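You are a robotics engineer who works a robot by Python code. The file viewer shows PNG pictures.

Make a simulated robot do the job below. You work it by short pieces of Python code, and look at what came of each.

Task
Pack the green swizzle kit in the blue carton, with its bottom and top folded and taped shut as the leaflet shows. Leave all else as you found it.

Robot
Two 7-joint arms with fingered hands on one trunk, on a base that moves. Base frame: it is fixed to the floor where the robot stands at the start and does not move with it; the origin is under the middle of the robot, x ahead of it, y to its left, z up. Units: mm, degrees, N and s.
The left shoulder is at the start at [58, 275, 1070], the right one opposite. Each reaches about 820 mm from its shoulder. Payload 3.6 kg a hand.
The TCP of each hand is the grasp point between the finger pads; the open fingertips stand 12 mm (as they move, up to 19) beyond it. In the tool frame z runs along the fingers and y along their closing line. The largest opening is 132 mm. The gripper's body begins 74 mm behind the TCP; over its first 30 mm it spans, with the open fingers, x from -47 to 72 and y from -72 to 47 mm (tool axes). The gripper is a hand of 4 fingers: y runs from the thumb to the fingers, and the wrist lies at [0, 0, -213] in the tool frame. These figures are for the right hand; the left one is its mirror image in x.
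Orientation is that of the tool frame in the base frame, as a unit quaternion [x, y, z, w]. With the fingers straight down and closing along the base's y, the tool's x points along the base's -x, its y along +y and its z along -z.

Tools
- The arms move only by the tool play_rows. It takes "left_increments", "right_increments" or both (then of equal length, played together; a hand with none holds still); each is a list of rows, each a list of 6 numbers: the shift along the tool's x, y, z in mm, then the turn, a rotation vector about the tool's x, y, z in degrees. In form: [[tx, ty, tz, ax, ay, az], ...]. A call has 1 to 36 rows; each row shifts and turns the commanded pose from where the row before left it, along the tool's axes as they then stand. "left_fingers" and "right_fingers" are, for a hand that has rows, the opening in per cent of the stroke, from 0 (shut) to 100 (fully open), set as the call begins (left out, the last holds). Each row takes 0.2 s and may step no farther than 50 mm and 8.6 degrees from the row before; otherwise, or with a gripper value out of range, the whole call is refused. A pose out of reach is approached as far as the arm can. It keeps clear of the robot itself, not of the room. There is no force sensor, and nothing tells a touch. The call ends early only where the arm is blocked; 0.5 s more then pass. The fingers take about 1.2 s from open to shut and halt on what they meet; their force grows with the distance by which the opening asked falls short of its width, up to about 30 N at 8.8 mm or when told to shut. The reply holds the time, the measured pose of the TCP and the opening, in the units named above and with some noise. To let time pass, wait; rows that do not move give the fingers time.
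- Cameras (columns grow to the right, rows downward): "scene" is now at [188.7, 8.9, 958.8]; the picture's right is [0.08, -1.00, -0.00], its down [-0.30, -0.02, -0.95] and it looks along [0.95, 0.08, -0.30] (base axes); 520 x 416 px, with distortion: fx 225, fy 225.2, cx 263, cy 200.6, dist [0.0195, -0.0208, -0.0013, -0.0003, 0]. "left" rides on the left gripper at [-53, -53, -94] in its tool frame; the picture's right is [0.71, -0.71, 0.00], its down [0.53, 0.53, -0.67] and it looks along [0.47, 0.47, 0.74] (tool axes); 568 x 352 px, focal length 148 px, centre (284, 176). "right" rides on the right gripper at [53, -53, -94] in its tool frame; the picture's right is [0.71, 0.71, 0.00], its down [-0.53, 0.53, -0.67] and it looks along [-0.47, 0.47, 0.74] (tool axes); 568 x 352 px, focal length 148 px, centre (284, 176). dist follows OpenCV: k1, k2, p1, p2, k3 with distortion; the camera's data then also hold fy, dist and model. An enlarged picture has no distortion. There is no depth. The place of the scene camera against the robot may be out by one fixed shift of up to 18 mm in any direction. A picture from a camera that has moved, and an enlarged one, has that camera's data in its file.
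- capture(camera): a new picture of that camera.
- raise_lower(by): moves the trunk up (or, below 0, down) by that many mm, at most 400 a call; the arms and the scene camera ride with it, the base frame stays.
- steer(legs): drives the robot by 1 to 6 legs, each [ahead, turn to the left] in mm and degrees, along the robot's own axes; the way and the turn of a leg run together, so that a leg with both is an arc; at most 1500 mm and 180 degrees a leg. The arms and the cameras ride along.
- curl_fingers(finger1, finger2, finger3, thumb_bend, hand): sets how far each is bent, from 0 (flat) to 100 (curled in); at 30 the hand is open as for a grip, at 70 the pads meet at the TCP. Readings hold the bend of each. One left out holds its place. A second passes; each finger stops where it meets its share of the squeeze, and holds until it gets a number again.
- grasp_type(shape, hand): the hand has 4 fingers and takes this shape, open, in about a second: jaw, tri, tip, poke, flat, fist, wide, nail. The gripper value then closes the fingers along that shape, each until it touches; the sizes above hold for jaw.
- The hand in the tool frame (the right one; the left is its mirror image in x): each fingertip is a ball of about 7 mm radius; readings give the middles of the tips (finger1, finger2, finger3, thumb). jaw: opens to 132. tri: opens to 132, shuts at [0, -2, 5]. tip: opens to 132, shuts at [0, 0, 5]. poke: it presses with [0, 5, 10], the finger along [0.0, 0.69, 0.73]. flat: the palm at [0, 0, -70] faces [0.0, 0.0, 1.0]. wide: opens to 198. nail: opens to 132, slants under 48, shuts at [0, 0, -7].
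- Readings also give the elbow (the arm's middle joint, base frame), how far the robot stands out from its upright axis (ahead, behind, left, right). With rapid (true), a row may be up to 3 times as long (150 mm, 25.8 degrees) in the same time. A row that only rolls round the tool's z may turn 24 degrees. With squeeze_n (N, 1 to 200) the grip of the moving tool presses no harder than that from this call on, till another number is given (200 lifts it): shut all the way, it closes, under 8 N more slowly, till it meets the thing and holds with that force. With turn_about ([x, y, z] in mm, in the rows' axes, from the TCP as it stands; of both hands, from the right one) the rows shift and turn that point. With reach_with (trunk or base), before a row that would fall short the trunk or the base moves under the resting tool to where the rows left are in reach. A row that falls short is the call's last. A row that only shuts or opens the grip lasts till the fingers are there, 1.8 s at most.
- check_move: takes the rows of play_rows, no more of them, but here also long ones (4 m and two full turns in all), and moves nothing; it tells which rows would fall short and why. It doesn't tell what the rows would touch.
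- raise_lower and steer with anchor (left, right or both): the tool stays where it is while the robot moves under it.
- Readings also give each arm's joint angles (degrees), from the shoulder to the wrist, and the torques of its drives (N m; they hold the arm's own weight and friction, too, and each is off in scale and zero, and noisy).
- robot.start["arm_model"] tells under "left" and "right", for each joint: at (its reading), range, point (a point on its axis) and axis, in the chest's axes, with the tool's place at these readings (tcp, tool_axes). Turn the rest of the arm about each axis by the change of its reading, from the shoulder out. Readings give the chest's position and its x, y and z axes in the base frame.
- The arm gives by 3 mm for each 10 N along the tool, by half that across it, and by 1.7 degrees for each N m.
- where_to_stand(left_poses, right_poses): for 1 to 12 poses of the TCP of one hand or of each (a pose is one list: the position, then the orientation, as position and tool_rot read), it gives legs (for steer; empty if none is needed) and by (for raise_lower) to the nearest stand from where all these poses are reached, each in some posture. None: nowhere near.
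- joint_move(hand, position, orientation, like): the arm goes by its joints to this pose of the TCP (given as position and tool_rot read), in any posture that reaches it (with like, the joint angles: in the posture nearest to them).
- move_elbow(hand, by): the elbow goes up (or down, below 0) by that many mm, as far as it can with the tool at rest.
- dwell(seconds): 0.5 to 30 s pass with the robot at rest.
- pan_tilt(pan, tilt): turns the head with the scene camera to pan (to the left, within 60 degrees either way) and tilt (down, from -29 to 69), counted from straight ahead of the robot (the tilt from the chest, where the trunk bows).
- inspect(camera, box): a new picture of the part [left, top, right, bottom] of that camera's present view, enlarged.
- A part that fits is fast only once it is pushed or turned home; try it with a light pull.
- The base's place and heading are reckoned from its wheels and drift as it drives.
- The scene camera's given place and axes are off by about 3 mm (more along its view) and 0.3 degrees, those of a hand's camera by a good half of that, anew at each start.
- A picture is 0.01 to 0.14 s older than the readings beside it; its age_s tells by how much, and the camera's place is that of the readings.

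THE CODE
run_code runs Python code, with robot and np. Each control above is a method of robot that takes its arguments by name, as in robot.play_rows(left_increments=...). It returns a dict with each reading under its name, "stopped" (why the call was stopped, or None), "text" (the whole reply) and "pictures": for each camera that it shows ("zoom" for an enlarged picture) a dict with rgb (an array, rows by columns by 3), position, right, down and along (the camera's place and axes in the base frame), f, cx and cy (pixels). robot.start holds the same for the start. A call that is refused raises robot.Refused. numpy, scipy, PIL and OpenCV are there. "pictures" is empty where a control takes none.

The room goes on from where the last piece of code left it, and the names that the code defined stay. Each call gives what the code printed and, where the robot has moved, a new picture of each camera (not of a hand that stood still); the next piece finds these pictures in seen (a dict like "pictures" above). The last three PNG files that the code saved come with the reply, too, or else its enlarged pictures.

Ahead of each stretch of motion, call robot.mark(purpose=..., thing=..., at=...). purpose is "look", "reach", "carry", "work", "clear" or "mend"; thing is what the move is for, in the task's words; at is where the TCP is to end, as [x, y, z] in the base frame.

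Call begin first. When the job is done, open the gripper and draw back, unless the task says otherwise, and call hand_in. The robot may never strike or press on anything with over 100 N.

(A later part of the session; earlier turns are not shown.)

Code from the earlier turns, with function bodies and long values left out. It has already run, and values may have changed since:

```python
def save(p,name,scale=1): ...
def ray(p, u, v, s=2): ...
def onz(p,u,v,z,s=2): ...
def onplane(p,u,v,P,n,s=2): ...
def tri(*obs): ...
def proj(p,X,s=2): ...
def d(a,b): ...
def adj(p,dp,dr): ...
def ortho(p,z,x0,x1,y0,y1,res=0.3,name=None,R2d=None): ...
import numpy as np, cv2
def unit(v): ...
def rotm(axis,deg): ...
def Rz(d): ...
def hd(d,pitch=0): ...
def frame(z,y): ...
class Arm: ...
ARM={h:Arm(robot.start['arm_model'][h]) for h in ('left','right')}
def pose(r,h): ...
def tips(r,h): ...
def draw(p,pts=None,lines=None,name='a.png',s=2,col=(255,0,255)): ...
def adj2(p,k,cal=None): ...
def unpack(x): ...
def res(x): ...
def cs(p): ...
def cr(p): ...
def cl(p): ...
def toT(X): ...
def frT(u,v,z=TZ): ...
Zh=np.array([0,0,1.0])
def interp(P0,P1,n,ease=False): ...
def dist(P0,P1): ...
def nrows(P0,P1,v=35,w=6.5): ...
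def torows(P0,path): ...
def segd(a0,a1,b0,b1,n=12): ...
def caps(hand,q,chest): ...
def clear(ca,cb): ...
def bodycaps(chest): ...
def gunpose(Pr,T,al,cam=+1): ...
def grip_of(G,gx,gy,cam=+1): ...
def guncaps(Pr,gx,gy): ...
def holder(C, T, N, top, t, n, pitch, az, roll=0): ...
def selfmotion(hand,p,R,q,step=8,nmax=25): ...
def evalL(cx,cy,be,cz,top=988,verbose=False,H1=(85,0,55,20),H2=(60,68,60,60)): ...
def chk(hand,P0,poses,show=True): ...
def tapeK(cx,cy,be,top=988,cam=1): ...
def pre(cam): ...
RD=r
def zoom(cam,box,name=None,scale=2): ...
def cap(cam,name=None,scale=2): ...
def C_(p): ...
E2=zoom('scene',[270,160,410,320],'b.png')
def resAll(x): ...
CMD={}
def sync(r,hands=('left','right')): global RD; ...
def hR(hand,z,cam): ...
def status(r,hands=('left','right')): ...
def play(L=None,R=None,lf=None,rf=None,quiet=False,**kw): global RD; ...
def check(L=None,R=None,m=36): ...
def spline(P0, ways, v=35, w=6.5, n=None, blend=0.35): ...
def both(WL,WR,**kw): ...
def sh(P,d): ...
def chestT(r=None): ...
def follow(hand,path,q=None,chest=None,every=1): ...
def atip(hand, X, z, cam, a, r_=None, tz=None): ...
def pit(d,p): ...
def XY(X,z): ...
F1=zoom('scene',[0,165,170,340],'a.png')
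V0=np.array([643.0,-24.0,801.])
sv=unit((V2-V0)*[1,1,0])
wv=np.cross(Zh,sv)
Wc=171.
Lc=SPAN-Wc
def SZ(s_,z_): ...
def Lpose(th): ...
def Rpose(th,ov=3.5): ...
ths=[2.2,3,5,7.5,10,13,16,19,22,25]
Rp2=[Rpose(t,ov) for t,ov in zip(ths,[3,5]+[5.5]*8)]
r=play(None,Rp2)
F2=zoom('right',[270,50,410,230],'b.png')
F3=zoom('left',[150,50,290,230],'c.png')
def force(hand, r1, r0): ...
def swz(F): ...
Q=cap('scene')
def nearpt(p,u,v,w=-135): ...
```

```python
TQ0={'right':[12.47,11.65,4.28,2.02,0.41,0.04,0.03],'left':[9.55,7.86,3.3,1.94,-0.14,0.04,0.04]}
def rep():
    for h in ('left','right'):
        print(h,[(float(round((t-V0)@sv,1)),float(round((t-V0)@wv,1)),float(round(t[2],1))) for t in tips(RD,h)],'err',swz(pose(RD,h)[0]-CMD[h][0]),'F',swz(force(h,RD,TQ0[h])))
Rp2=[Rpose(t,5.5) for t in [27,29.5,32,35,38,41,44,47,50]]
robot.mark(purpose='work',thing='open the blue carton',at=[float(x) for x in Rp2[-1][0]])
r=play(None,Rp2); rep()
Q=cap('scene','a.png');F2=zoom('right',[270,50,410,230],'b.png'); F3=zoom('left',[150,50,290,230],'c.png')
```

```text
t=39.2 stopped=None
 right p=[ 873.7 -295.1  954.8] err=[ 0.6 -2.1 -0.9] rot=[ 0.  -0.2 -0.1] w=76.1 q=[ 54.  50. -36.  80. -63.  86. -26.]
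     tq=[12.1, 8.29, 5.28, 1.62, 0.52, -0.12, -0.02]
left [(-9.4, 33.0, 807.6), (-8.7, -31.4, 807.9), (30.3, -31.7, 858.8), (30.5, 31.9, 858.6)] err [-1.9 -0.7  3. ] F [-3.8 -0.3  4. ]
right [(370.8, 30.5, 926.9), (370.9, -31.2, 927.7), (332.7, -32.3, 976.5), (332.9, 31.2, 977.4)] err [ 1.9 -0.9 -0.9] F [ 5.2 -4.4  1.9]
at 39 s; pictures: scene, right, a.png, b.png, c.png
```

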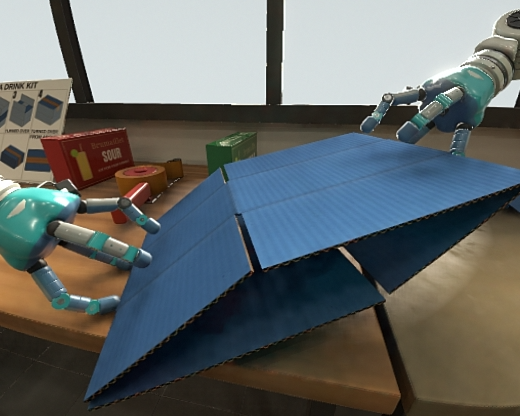

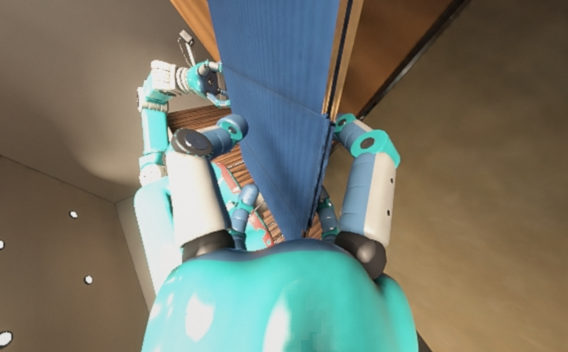

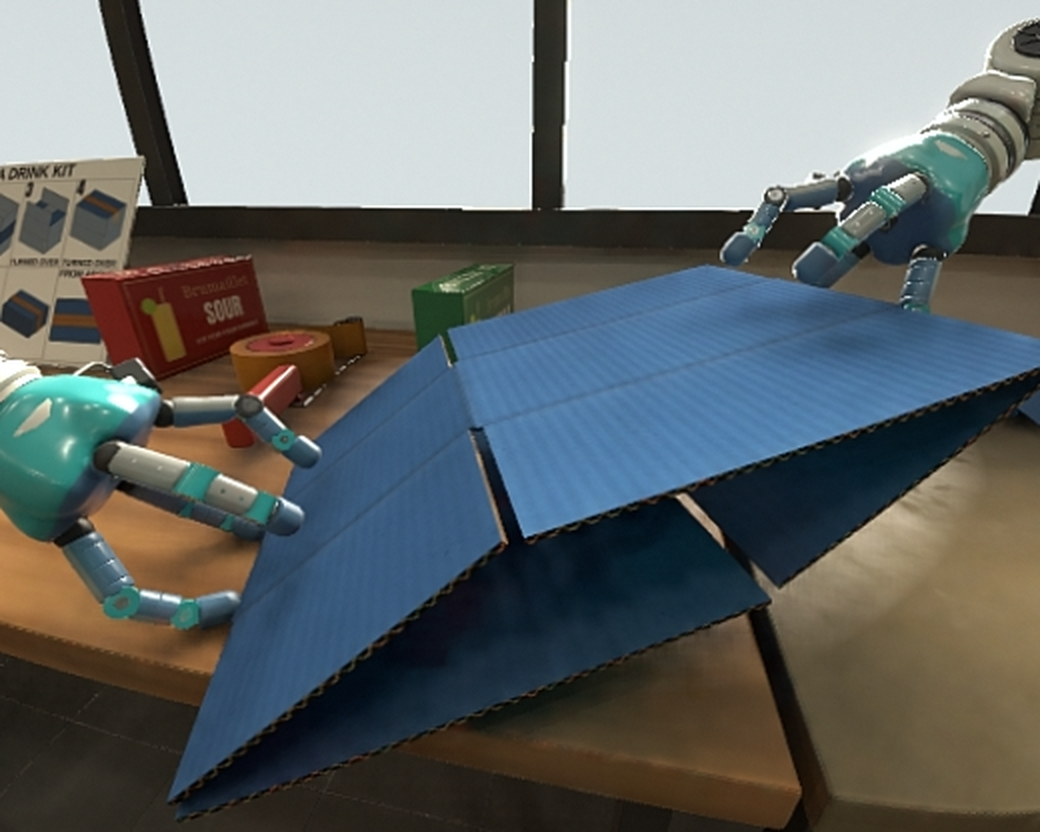

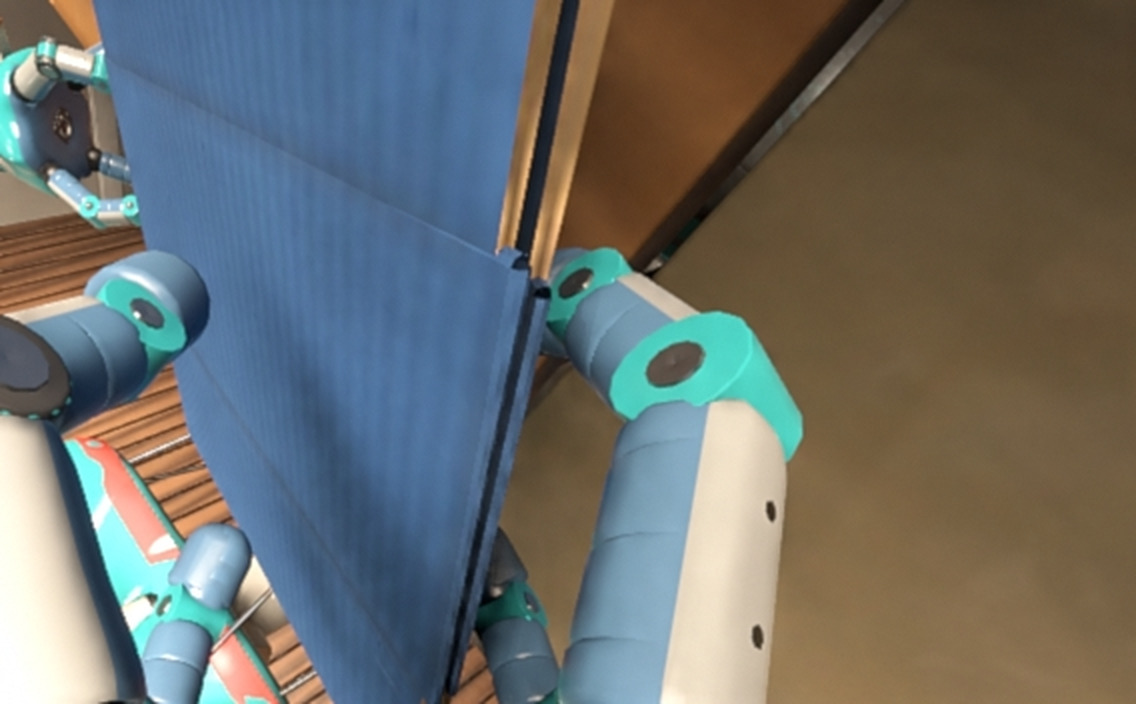

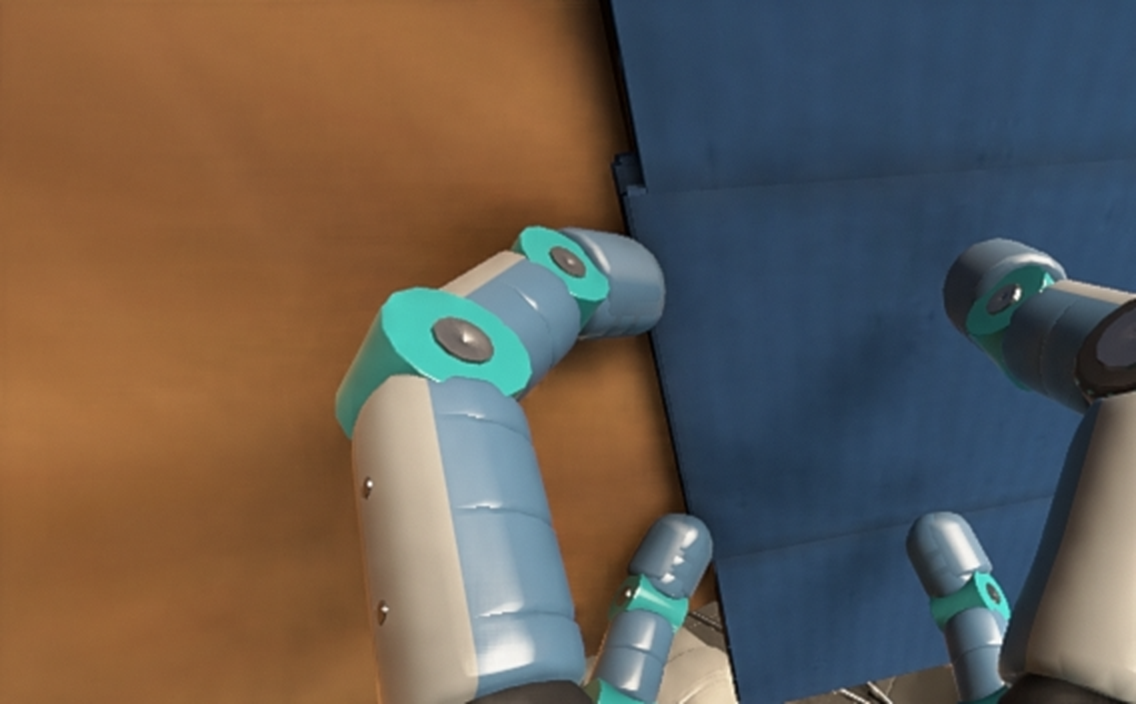

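```python
for n,uv in dict(V0t=(168,800),V0b=(178,818),V3a=(508,545),V3b=(523,538),V1a=(770,603),V1b=(780,586)).items(): print(n,nearpt(Q,*uv))
def farwall(p,u,v,w=51):
    X=onplane(C_(p),u,v,V0+wv*w,wv); return np.array([(X-V0)@sv,X[2]])
print('V2 from right cam',farwall(F2,520,254),farwall(F2,548,287),'near',farwall(F2,440,700,-51))
print('V3 inner',nearpt(Q,474,428,-51),'far',nearpt(Q,455,365,51),'V0',farwall(F3,625,195),farwall(F3,615,160))
```

```text
V0t [  0.8 812.4]
V0b [  0.2 799.5]
V3a [129.8 905.2]
V3b [135.  907.1]
V1a [251.3 844.6]
V1b [254.1 854.3]
V2 from right cam [386.8 952. ] [395.2 957.4] near [389.5 952.9]
V3 inner [130.6 907.5] far [132.  905.8] V0 [-16.5 818.1] [ -4.7 800.3]
at 39 s; pictures: none, as the robot has not moved
```

```python
robot.mark(purpose='work',thing='open the blue carton',at=[float(x) for x in CMD['left'][0]])
r=robot.curl_fingers(finger3=0,thumb_bend=0,hand='left'); RD=r
print(r['stopped'],r['left_fingertips'],r['left_bend'],r['left_shape']); rep()
Q=cap('scene','a.png')
```

```text
None [[-46.2, -0.2, 5.0], [-0.1, 44.8, 5.2], [85.1, -0.6, -3.7], [0.2, -92.0, -6.9]] [46.0, 47.0, 18.0, 31.0] fingers
left [(-9.3, 33.0, 807.5), (-8.8, -31.4, 807.9), (41.7, -59.7, 885.7), (42.3, 64.9, 891.4)] err [-1.9 -0.7  2.9] F [-2.5  0.7  2.3]
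right [(371.9, 31.6, 926.5), (371.7, -32.6, 926.7), (332.8, -32.3, 976.5), (333.1, 31.2, 977.5)] err [ 2.1 -0.9 -0.9] F [ 3.5 -3.2  1.2]
at 40 s; pictures: scene, left, a.png
```

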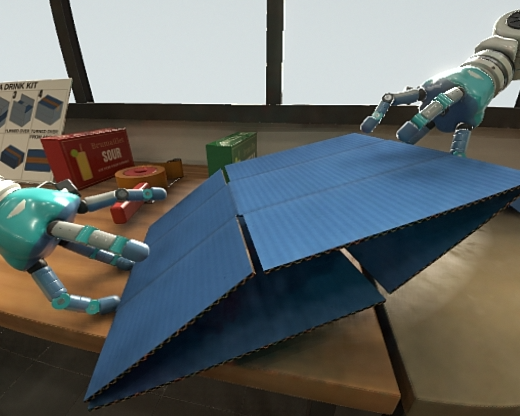

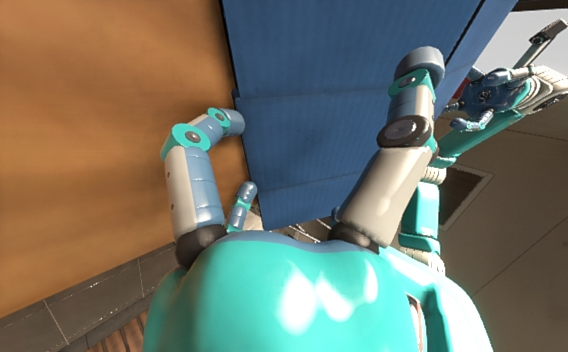

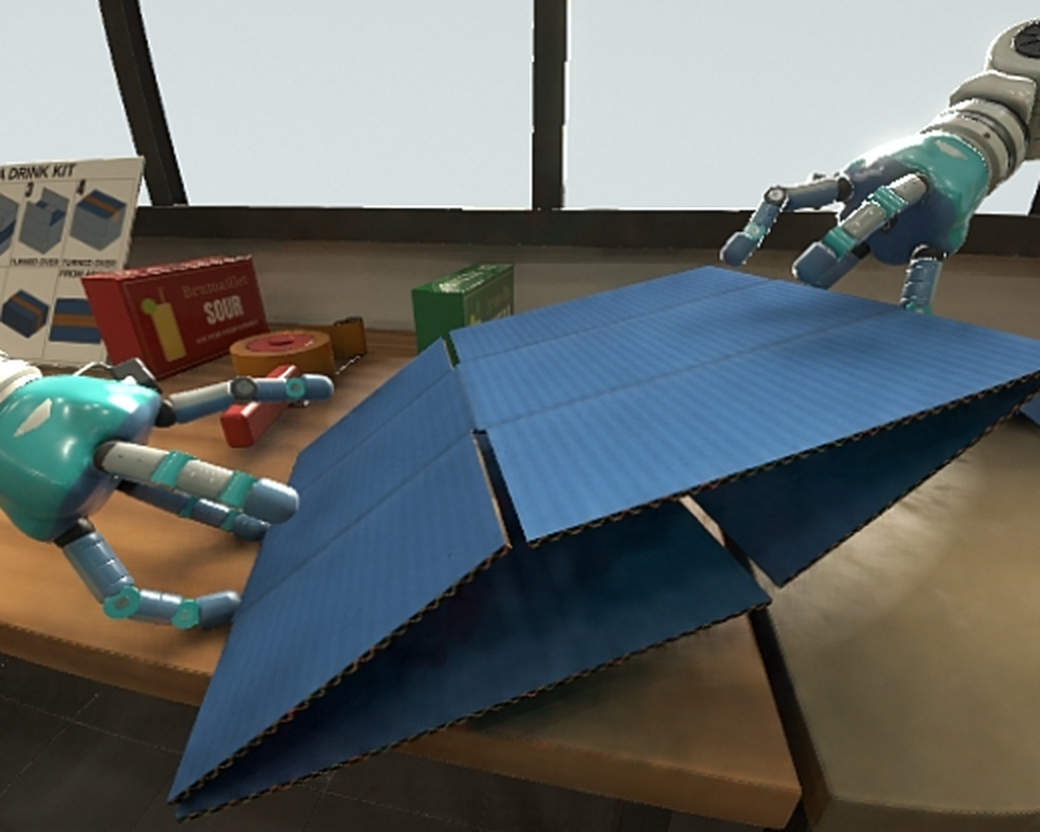

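```python
r=robot.curl_fingers(finger3=10,thumb_bend=10,hand='right'); RD=r
print(r['left_fingertips'],r['left_bend'],r['right_fingertips'],r['right_bend']); rep()
F2=zoom('right',[270,50,410,230],'b.png')
```

```text
[[-46.2, -0.2, 5.0], [-0.1, 44.8, 5.2], [85.1, -0.6, -3.7], [0.7, -93.1, -8.1]] [46.0, 47.0, 18.0, 31.0] [[46.1, -0.5, 5.4], [-0.3, 46.2, 6.2], [-84.1, -0.3, -1.8], [0.6, -88.1, -3.7]] [47.0, 46.0, 19.0, 32.0]
left [(-9.2, 33.0, 807.5), (-8.7, -31.4, 807.9), (41.8, -59.7, 885.7), (42.2, 65.4, 893.0)] err [-1.8 -0.7  2.9] F [-3.1 -0.   2.7]
right [(371.8, 32.1, 926.2), (371.2, -33.7, 925.3), (320.7, -60.3, 1002.7), (321.0, 61.7, 1006.0)] err [ 2.1 -0.9 -0.9] F [ 4.3 -3.2  1.5]
at 42 s; pictures: scene, right, b.png
```

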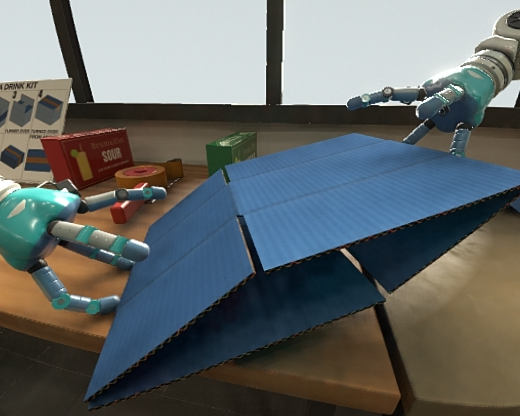

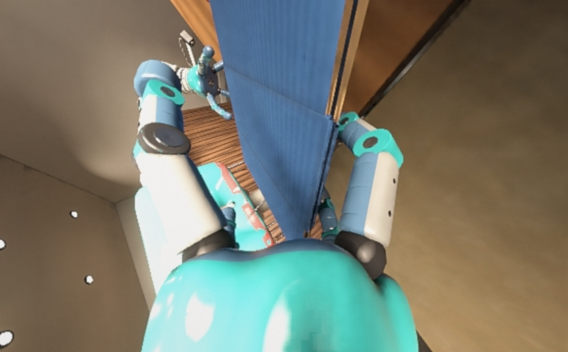

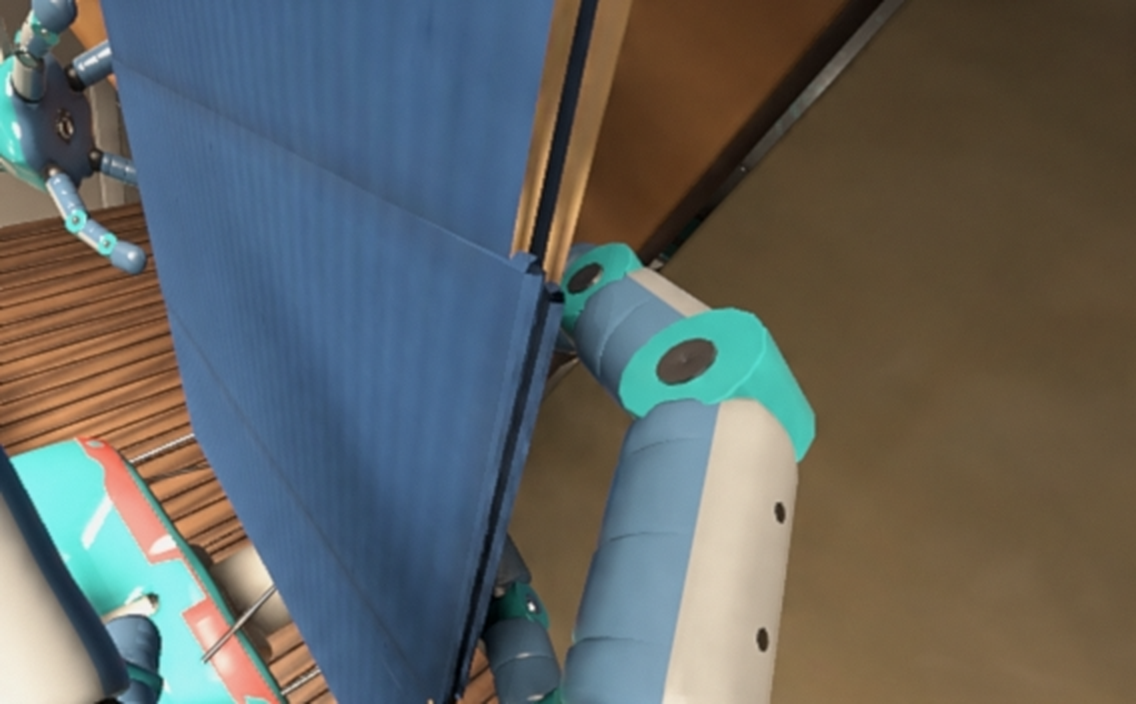

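```python
print('V2',farwall(F2,527,257),farwall(F2,556,293),farwall(F2,445,700,-51))
r=robot.curl_fingers(finger3=64,thumb_bend=64,hand='left'); RD=r; print(r['left_fingertips'],r['left_bend'])
def palmR(s_,z_,p):
    R=hR('right',pit(-sv,p),wv); return (SZ(s_,z_)+R[:,2]*70,R)
Ptar=palmR(390.5,953.5,24)
Rp=interp(CMD['right'],Ptar,5)
# lower tips' distance from the wall plane on the way
for p,R in Rp:
    t=p+R@[23,23,5.5]; print(round((t-V0)@sv,1),round(t[2],1),round(((t-V0)@sv-391)*np.sin(np.radians(39))-(t[2]-952)*np.cos(np.radians(39)),1))
check(None,Rp)
robot.mark(purpose='work',thing='open the blue carton',at=[float(x) for x in Rp[-1][0]])
r=play(None,Rp); rep()
Q=cap('scene','a.png');F2=zoom('right',[200,50,410,280],'b.png')
```

```text
V2 [388.  951.9] [396.8 957.9] [390.3 951.9]
[[-46.2, -0.2, 5.0], [-0.1, 44.8, 5.2], [31.8, -0.4, 7.7], [0.5, -16.7, 4.7]] [46.0, 47.0, 54.0, 64.0]
362.8 919.8 7.3
355.8 913.0 8.1
348.8 906.3 9.0
341.8 899.7 9.7
334.8 893.1 10.4
every row is in reach (5 rows)
t=44.4 stopped=None
 right p=[ 856.2 -272.9  923.6] err=[ 0.9 -0.8 -1.4] rot=[ 0.3 -0.2 -0.3] w=88.4 q=[ 47.  44. -33.  76. -57.  83. -34.]
     tq=[11.87, 8.26, 4.85, 2.69, 0.61, -0.1, -0.02]
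left [(-9.0, 32.9, 807.5), (-8.5, -31.5, 807.9), (26.6, -21.4, 848.1), (18.6, 11.5, 842.6)] err [-1.6 -0.8  2.9] F [-1.5 -0.   2.6]
right [(336.0, 33.3, 892.1), (335.4, -31.8, 890.9), (307.1, -65.7, 986.3), (308.2, 65.1, 987.0)] err [ 1.2  0.2 -1.4] F [ 5.8 -1.8  1.2]
at 44 s; pictures: scene, right, left, a.png, b.png
```

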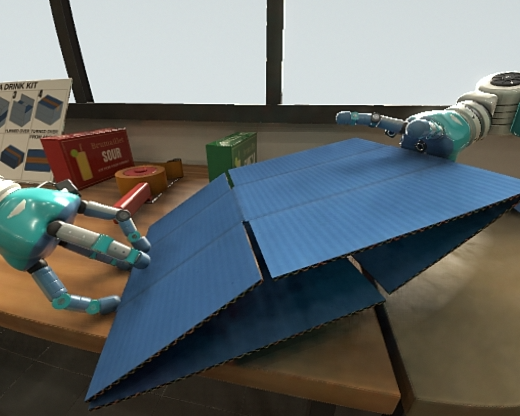

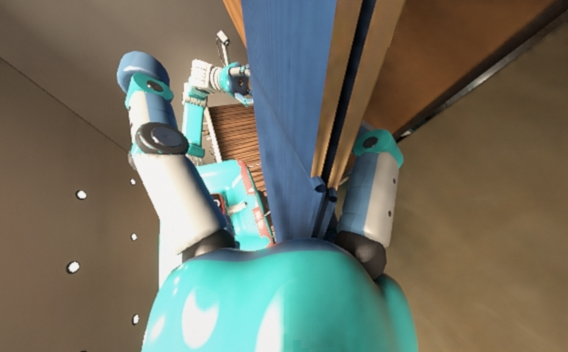

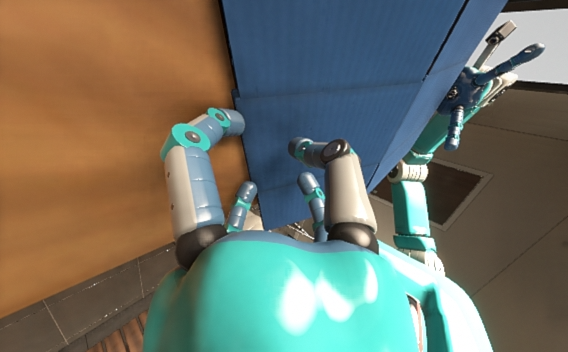

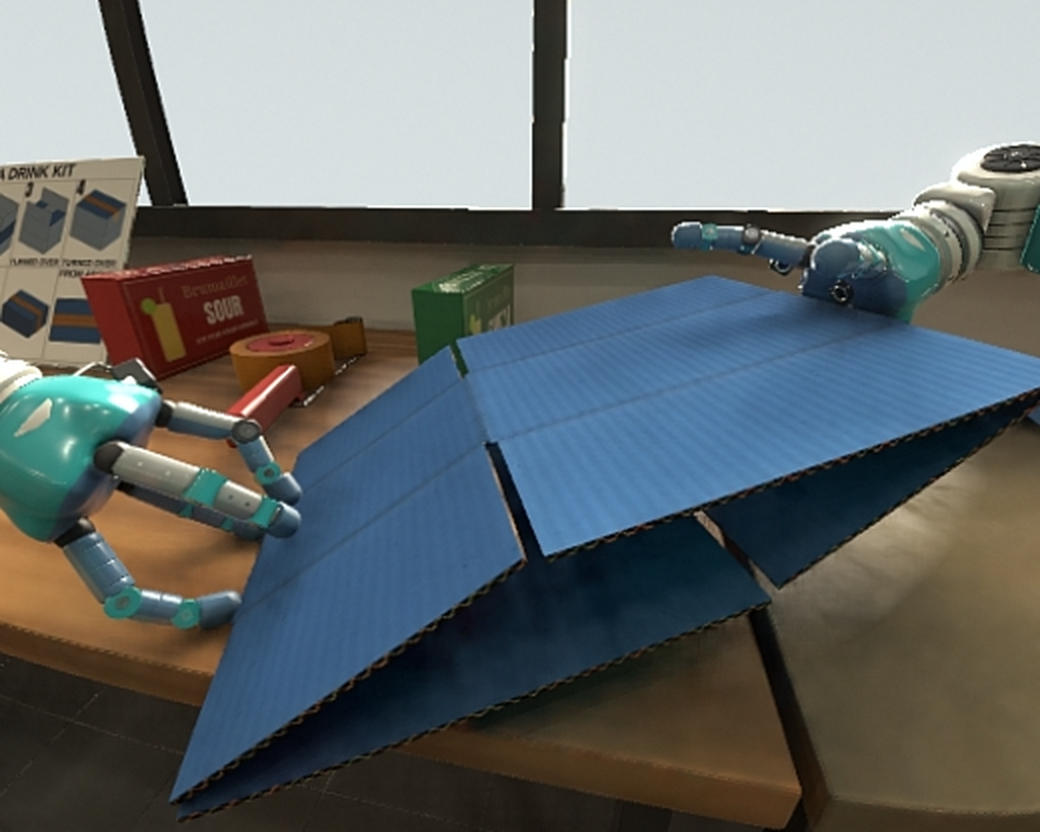

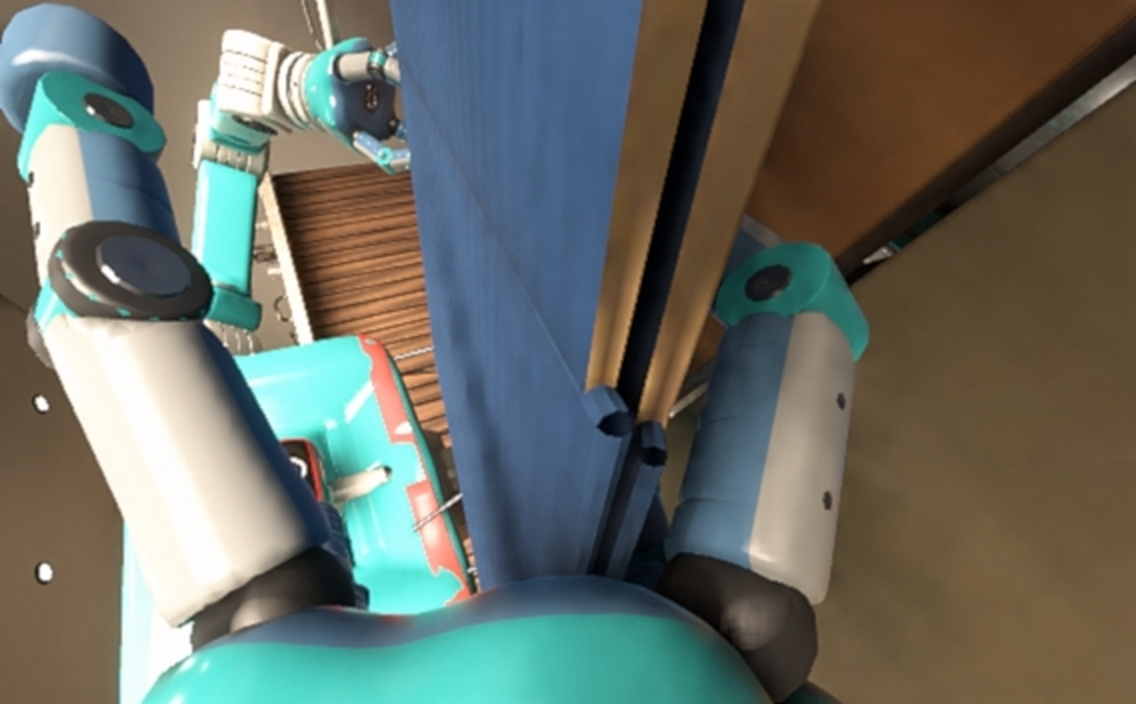

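```python
Rp=interp(CMD['right'],palmR(381,951,24),2)
r=play(None,Rp,quiet=True); rep()
r=robot.grasp_type(shape='wide',hand='right'); RD=r; print(r['right_fingertips']); rep()
Rp=interp(CMD['right'],palmR(362,957,28),4)
robot.mark(purpose='work',thing='open the blue carton',at=[float(x) for x in Rp[-1][0]])
r=play(None,Rp); rep()
Q=cap('scene','a.png');F2=zoom('right',[200,50,410,280],'b.png');F3=zoom('left',[170,50,380,250],'c.png')
```

```text
left [(-9.5, 32.9, 807.5), (-8.8, -31.6, 807.9), (20.9, -14.6, 843.6), (18.1, 11.5, 842.6)] err [-2.  -0.8  2.9] F [-3.7  0.1  1.9]
right [(331.3, 34.2, 890.0), (330.8, -30.9, 888.8), (301.7, -65.0, 983.8), (302.5, 65.8, 984.7)] err [ 5.7  1.  -1.1] F [13.2 -1.8  3.1]
[[104.2, -0.4, -16.9], [-0.2, 104.4, -17.0], [-101.1, 0.4, -14.9], [-0.6, -104.0, -18.4]]
left [(-9.4, 33.0, 807.5), (-8.9, -31.4, 807.8), (18.7, -10.8, 841.1), (18.2, 11.4, 842.6)] err [-2.  -0.8  2.9] F [-2.9 -0.5  3.1]
right [(365.2, 72.7, 863.3), (364.6, -75.2, 862.1), (304.3, -73.6, 993.9), (307.2, 71.3, 998.8)] err [ 2.7 -1.4  0.7] F [ 8.6 -3.1  2.8]
t=47.4 stopped=None
 right p=[ 840.  -254.4  923.3] err=[ 1.9 -2.3 -0.8] rot=[ 0.2 -0.1 -0.4] w=196.0 q=[ 48.  44. -36.  80. -61.  79. -29.]
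     tq=[11.69, 6.8, 3.75, 3.34, 0.43, -0.15, 0.01]
left [(-9.5, 32.9, 807.6), (-8.8, -31.5, 808.0), (18.1, -12.1, 842.5), (18.0, 11.5, 842.9)] err [-2.1 -0.8  3.1] F [-4.3  0.3  3. ]
right [(352.9, 73.8, 866.6), (352.4, -73.8, 866.2), (282.0, -71.9, 994.3), (285.5, 74.3, 997.8)] err [ 2.9 -0.1 -0.8] F [ 9.3 -2.1  2.8]
at 47 s; pictures: scene, right, a.png, b.png, c.png
```

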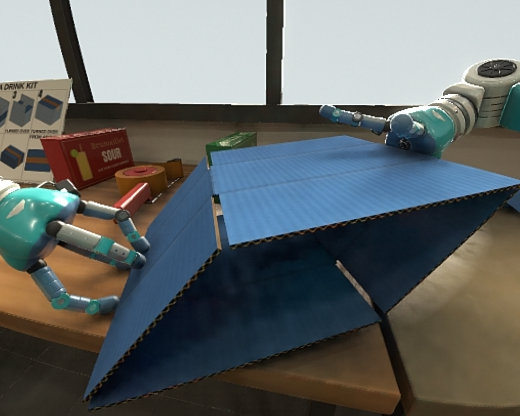

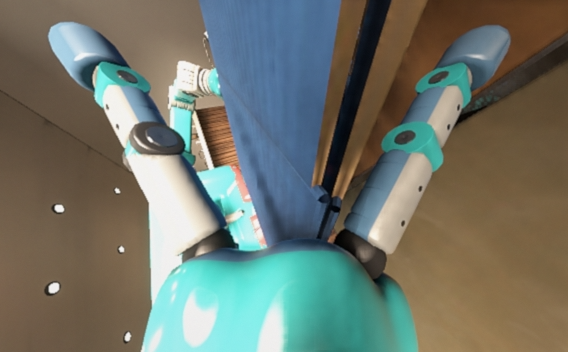

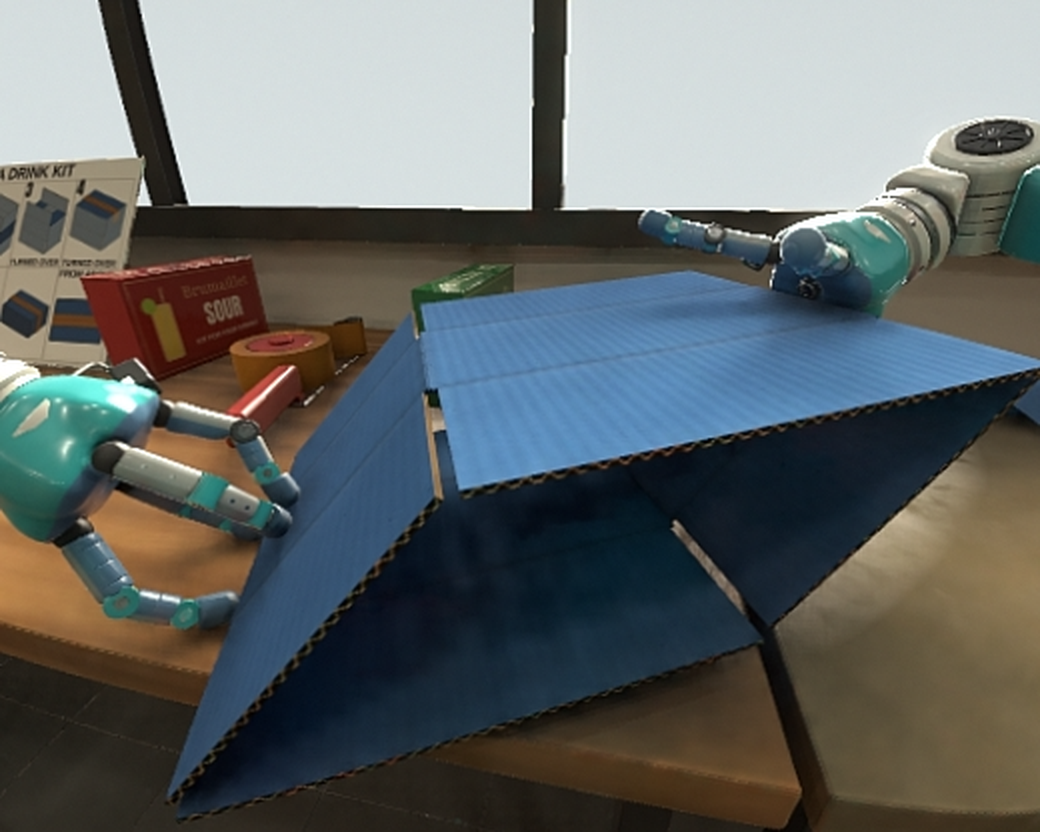

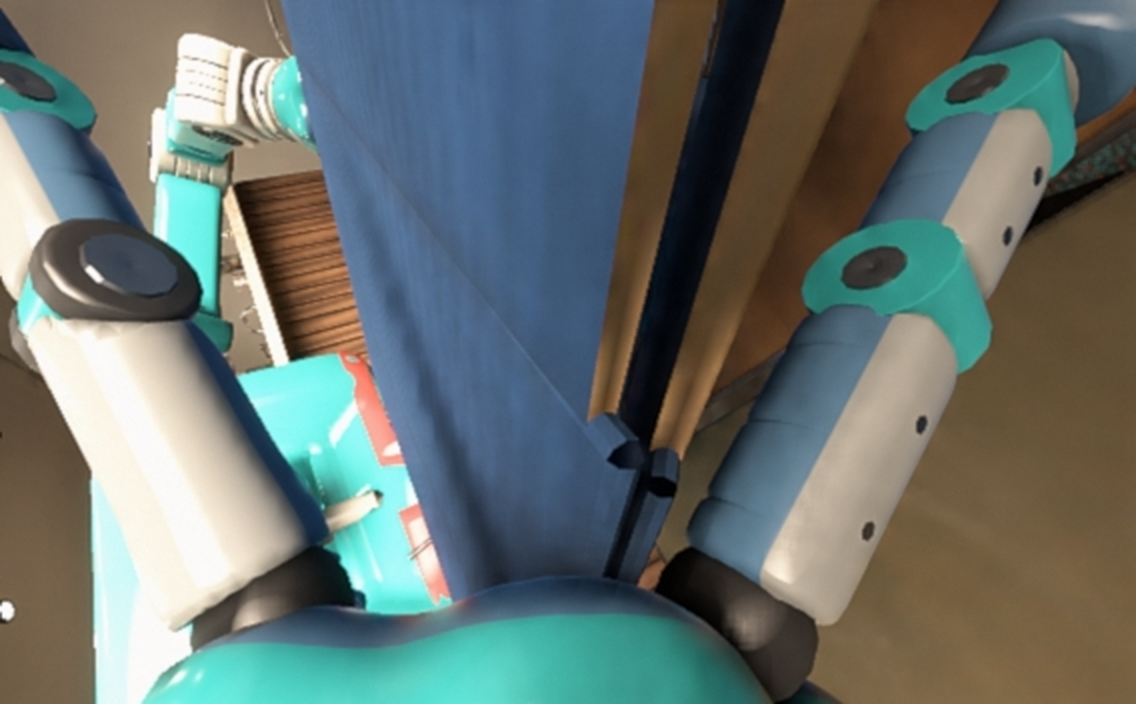

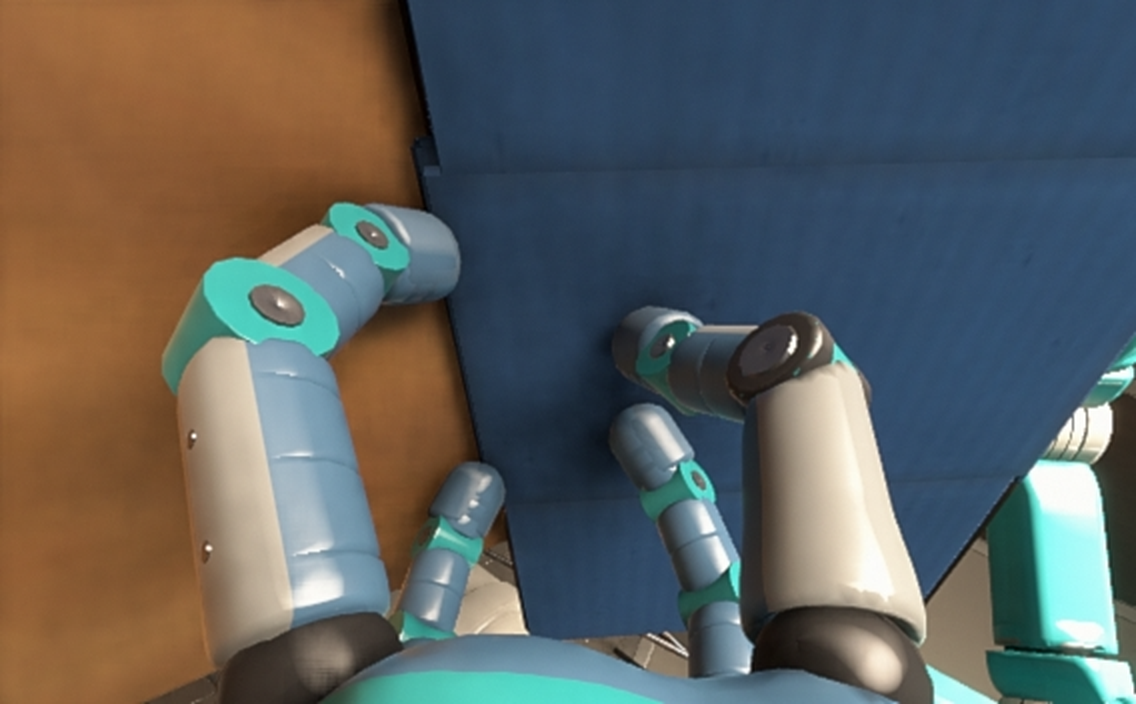

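```python
for n,uv in dict(V0t=(166,800),V0b=(177,820),V3a=(438,500),V3b=(461,492),V1a=(762,644),V1b=(772,624),V2=(1039,371)).items(): print(n,nearpt(Q,*uv))
p,R=pose(RD,'right'); pc=p-R[:,2]*70; print('palm',(pc-V0)@sv,pc[2])
X=onplane(C_(F2),645,470,pc+R[:,2]*3,R[:,2]); print('fold far end in tool',R.T@(X-p),(X-V0)@sv,(X-V0)@wv,X[2])
```

```text
V0t [  0.2 812.5]
V0b [ -0.5 798.2]
V3a [108.  927.7]
V3b [115.2 929.5]
V1a [254.4 816.4]
V1b [256.7 829.4]
V2 [361.5 947.3]
palm 365.012852849203 956.031322721065
fold far end in tool [ 40.  -21.7 -67. ] 368.7121931275333 43.05979589395516 943.3111128549075
at 47 s; pictures: none, as the robot has not moved
```

```python
PLbase=CMD['left']
def Rp_(th,hov=0):
    t=np.radians(th); p=th/2+5; a=np.radians(p)
    v=np.array([Lc+Wc*np.cos(t),804+Wc*np.sin(t)+hov])
    c=v+12*np.array([-np.sin(a),np.cos(a)])+1.5*np.array([np.cos(a),np.sin(a)])
    return palmR(c[0],c[1],p)
def Lp_(th):
    t=np.radians(th); s_=min(18,(41*np.cos(t)-10.5)/np.sin(t))
    return sh(PLbase,sv*(s_-18)+Zh*min(5,max(0,(th-50)*0.7)))
ths=[54,58,62,66,70,74,78,82,86,90]
Rp=[Rp_(t,np.interp(t,[50,70],[7,0])) for t in ths]; Lp=[Lp_(t) for t in ths]
print(dist(CMD['right'],Rp[0]))
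if check(Lp+[Lp_(t) for t in (100,110,120)],Rp+[Rp_(t) for t in (100,110,120)]):
    robot.mark(purpose='work',thing='open the blue carton',at=[float(x) for x in Rp[-1][0]])
    r=play(Lp,Rp); rep()
    Q=cap('scene','a.png');F2=zoom('right',[200,50,410,280],'b.png');F3=zoom('left',[170,50,380,250],'c.png')
```

```text
(np.float64(5.103962453025159), np.float64(3.999999999999993))
every row is in reach (13 rows)
t=49.8 stopped=None
 left p=[629.3  -9.2 839.1] err=[-1.6 -0.7  1. ] rot=[0.2 0.1 0.2] w=34.8 q=[ 37.  70. -57. 119. -83.  32.   6.]
     tq=[10.2, 7.55, 4.19, 2.38, 0.09, -0.32, 0.07]
 right p=[ 778.5 -181.3  930.4] err=[ 1.4 -0.5  0.2] rot=[ 0.3 -0.2 -0.3] w=196.0 q=[ 63.  39. -49.  93. -80.  74.  -2.]
     tq=[12.84, 5.32, 5.03, 2.02, 0.24, -0.36, 0.0]
left [(-36.8, 31.9, 810.3), (-36.4, -34.5, 808.5), (-7.8, -12.9, 845.3), (-6.9, 11.7, 844.3)] err [-0.5 -1.6  1. ] F [-0.6 -0.  -1.9]
right [(275.6, 74.1, 897.0), (274.8, -73.0, 895.9), (161.3, -71.1, 988.2), (163.3, 75.1, 992.8)] err [1.3 0.7 0.2] F [12.9 -6.5  3.6]
at 50 s; pictures: scene, right, left, a.png, b.png, c.png
```

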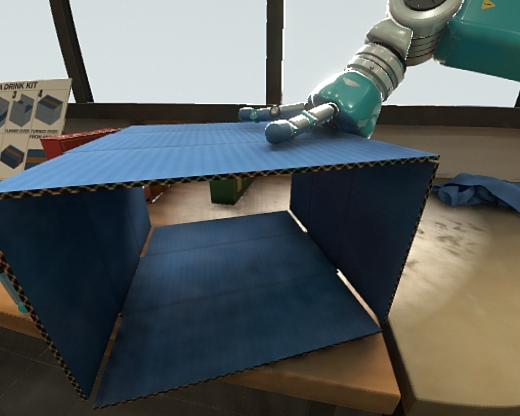

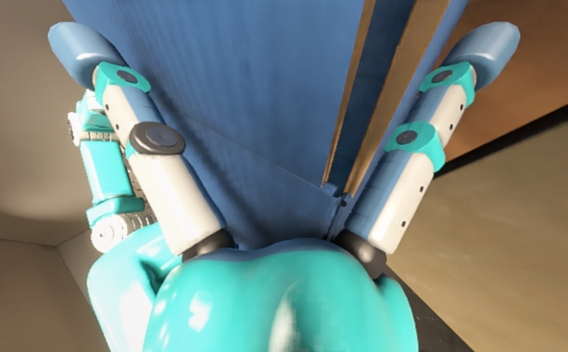

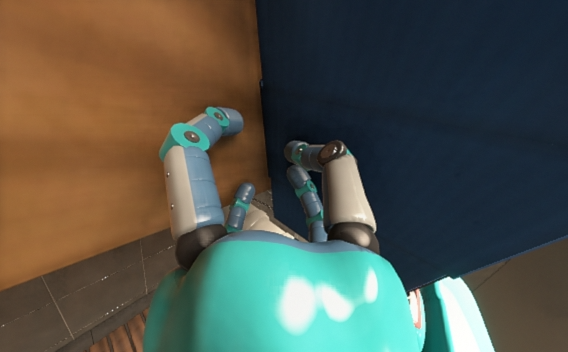

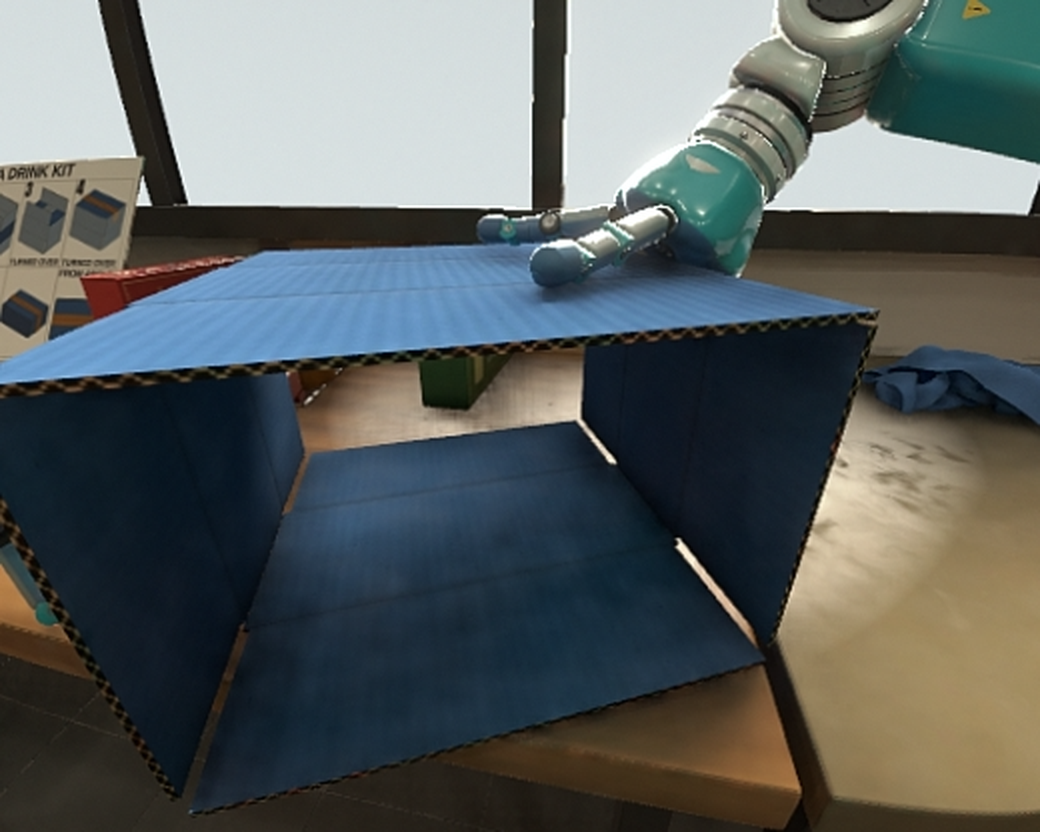

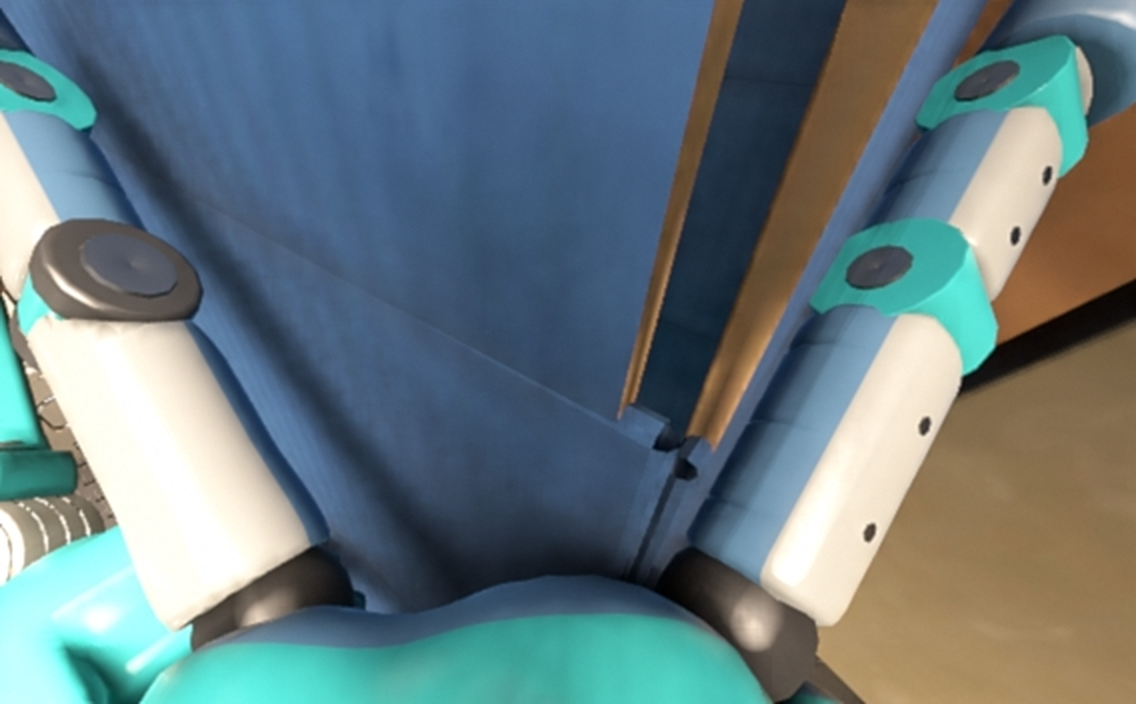

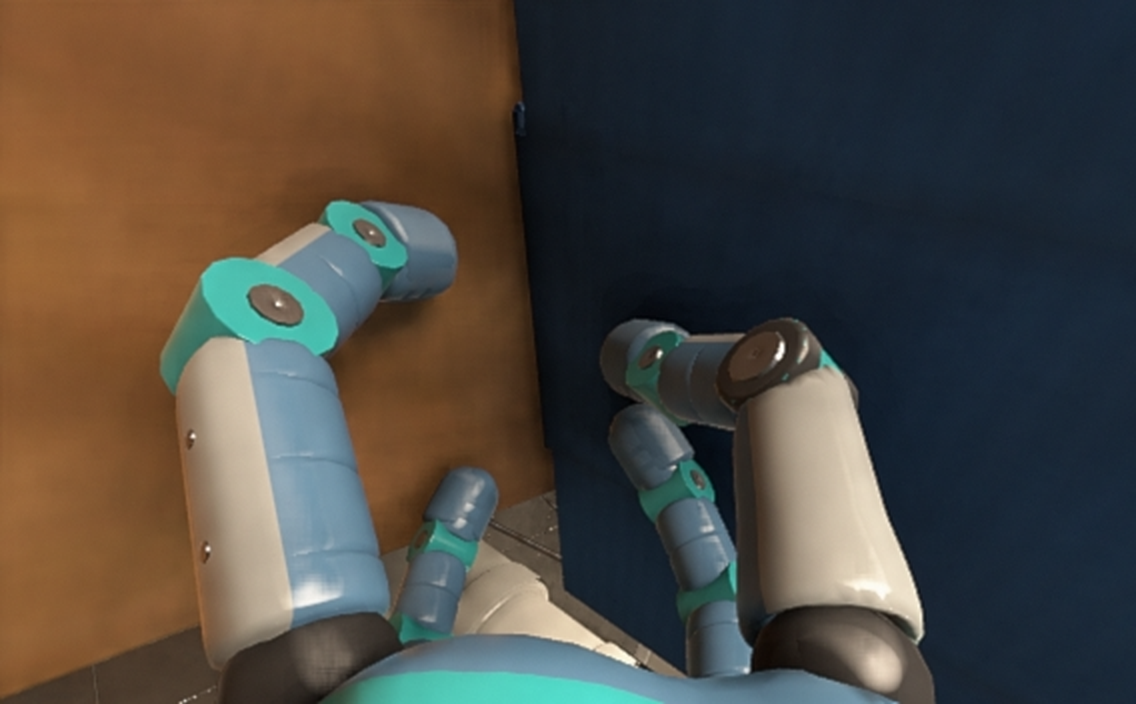

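```python
for n,uv in dict(V0t=(177,797),V0b=(191,813),Lmid=(2,520),V1a=(765,660),V1b=(771,646),V2=(877,314),top=(0,388)).items(): print(n,nearpt(Q,*uv))
ths=[94,98,102,106,109]
Rp=[Rp_(t) for t in ths]; Lp=[Lp_(t) for t in ths]
robot.mark(purpose='work',thing='set the creases of the blue carton',at=[float(x) for x in Rp[-1][0]])
r=play(Lp,Rp); rep()
Q=cap('scene','a.png')
```

```text
V0t [  4.4 813.3]
V0b [  5.6 801.3]
Lmid [  2.1 940.3]
V1a [259.4 803.3]
V1b [260.3 813.2]
V2 [259.1 977. ]
top [ 15.4 974.3]
t=51.4 stopped=None
 left p=[618.6   2.2 838.2] err=[-2.7 -0.5  0.1] rot=[ 0.3  0.  -0.1] w=34.2 q=[ 35.  72. -55. 119. -79.  32.   1.]
     tq=[10.57, 7.45, 5.17, 2.71, 0.28, -0.92, 0.17]
 right p=[ 749.1 -144.6  914.3] err=[2.9 0.1 1.5] rot=[ 0.3 -0.4 -0.4] w=197.4 q=[ 70.  32. -57.  92. -89.  75.   8.]
     tq=[12.69, 1.32, 4.55, 1.95, 0.33, -0.4, -0.03]
left [(-52.3, 31.4, 809.5), (-52.2, -35.1, 807.5), (-26.6, -11.4, 843.4), (-25.5, 9.5, 844.1)] err [-1.4 -2.4  0.1] F [-0.9 -0.3 -3.8]
right [(234.5, 75.5, 893.4), (233.0, -71.8, 892.2), (105.4, -72.0, 968.1), (106.8, 76.7, 968.6)] err [1.8 2.2 1.5] F [20.8 -8.   7.8]
at 51 s; pictures: scene, right, left, a.png
```

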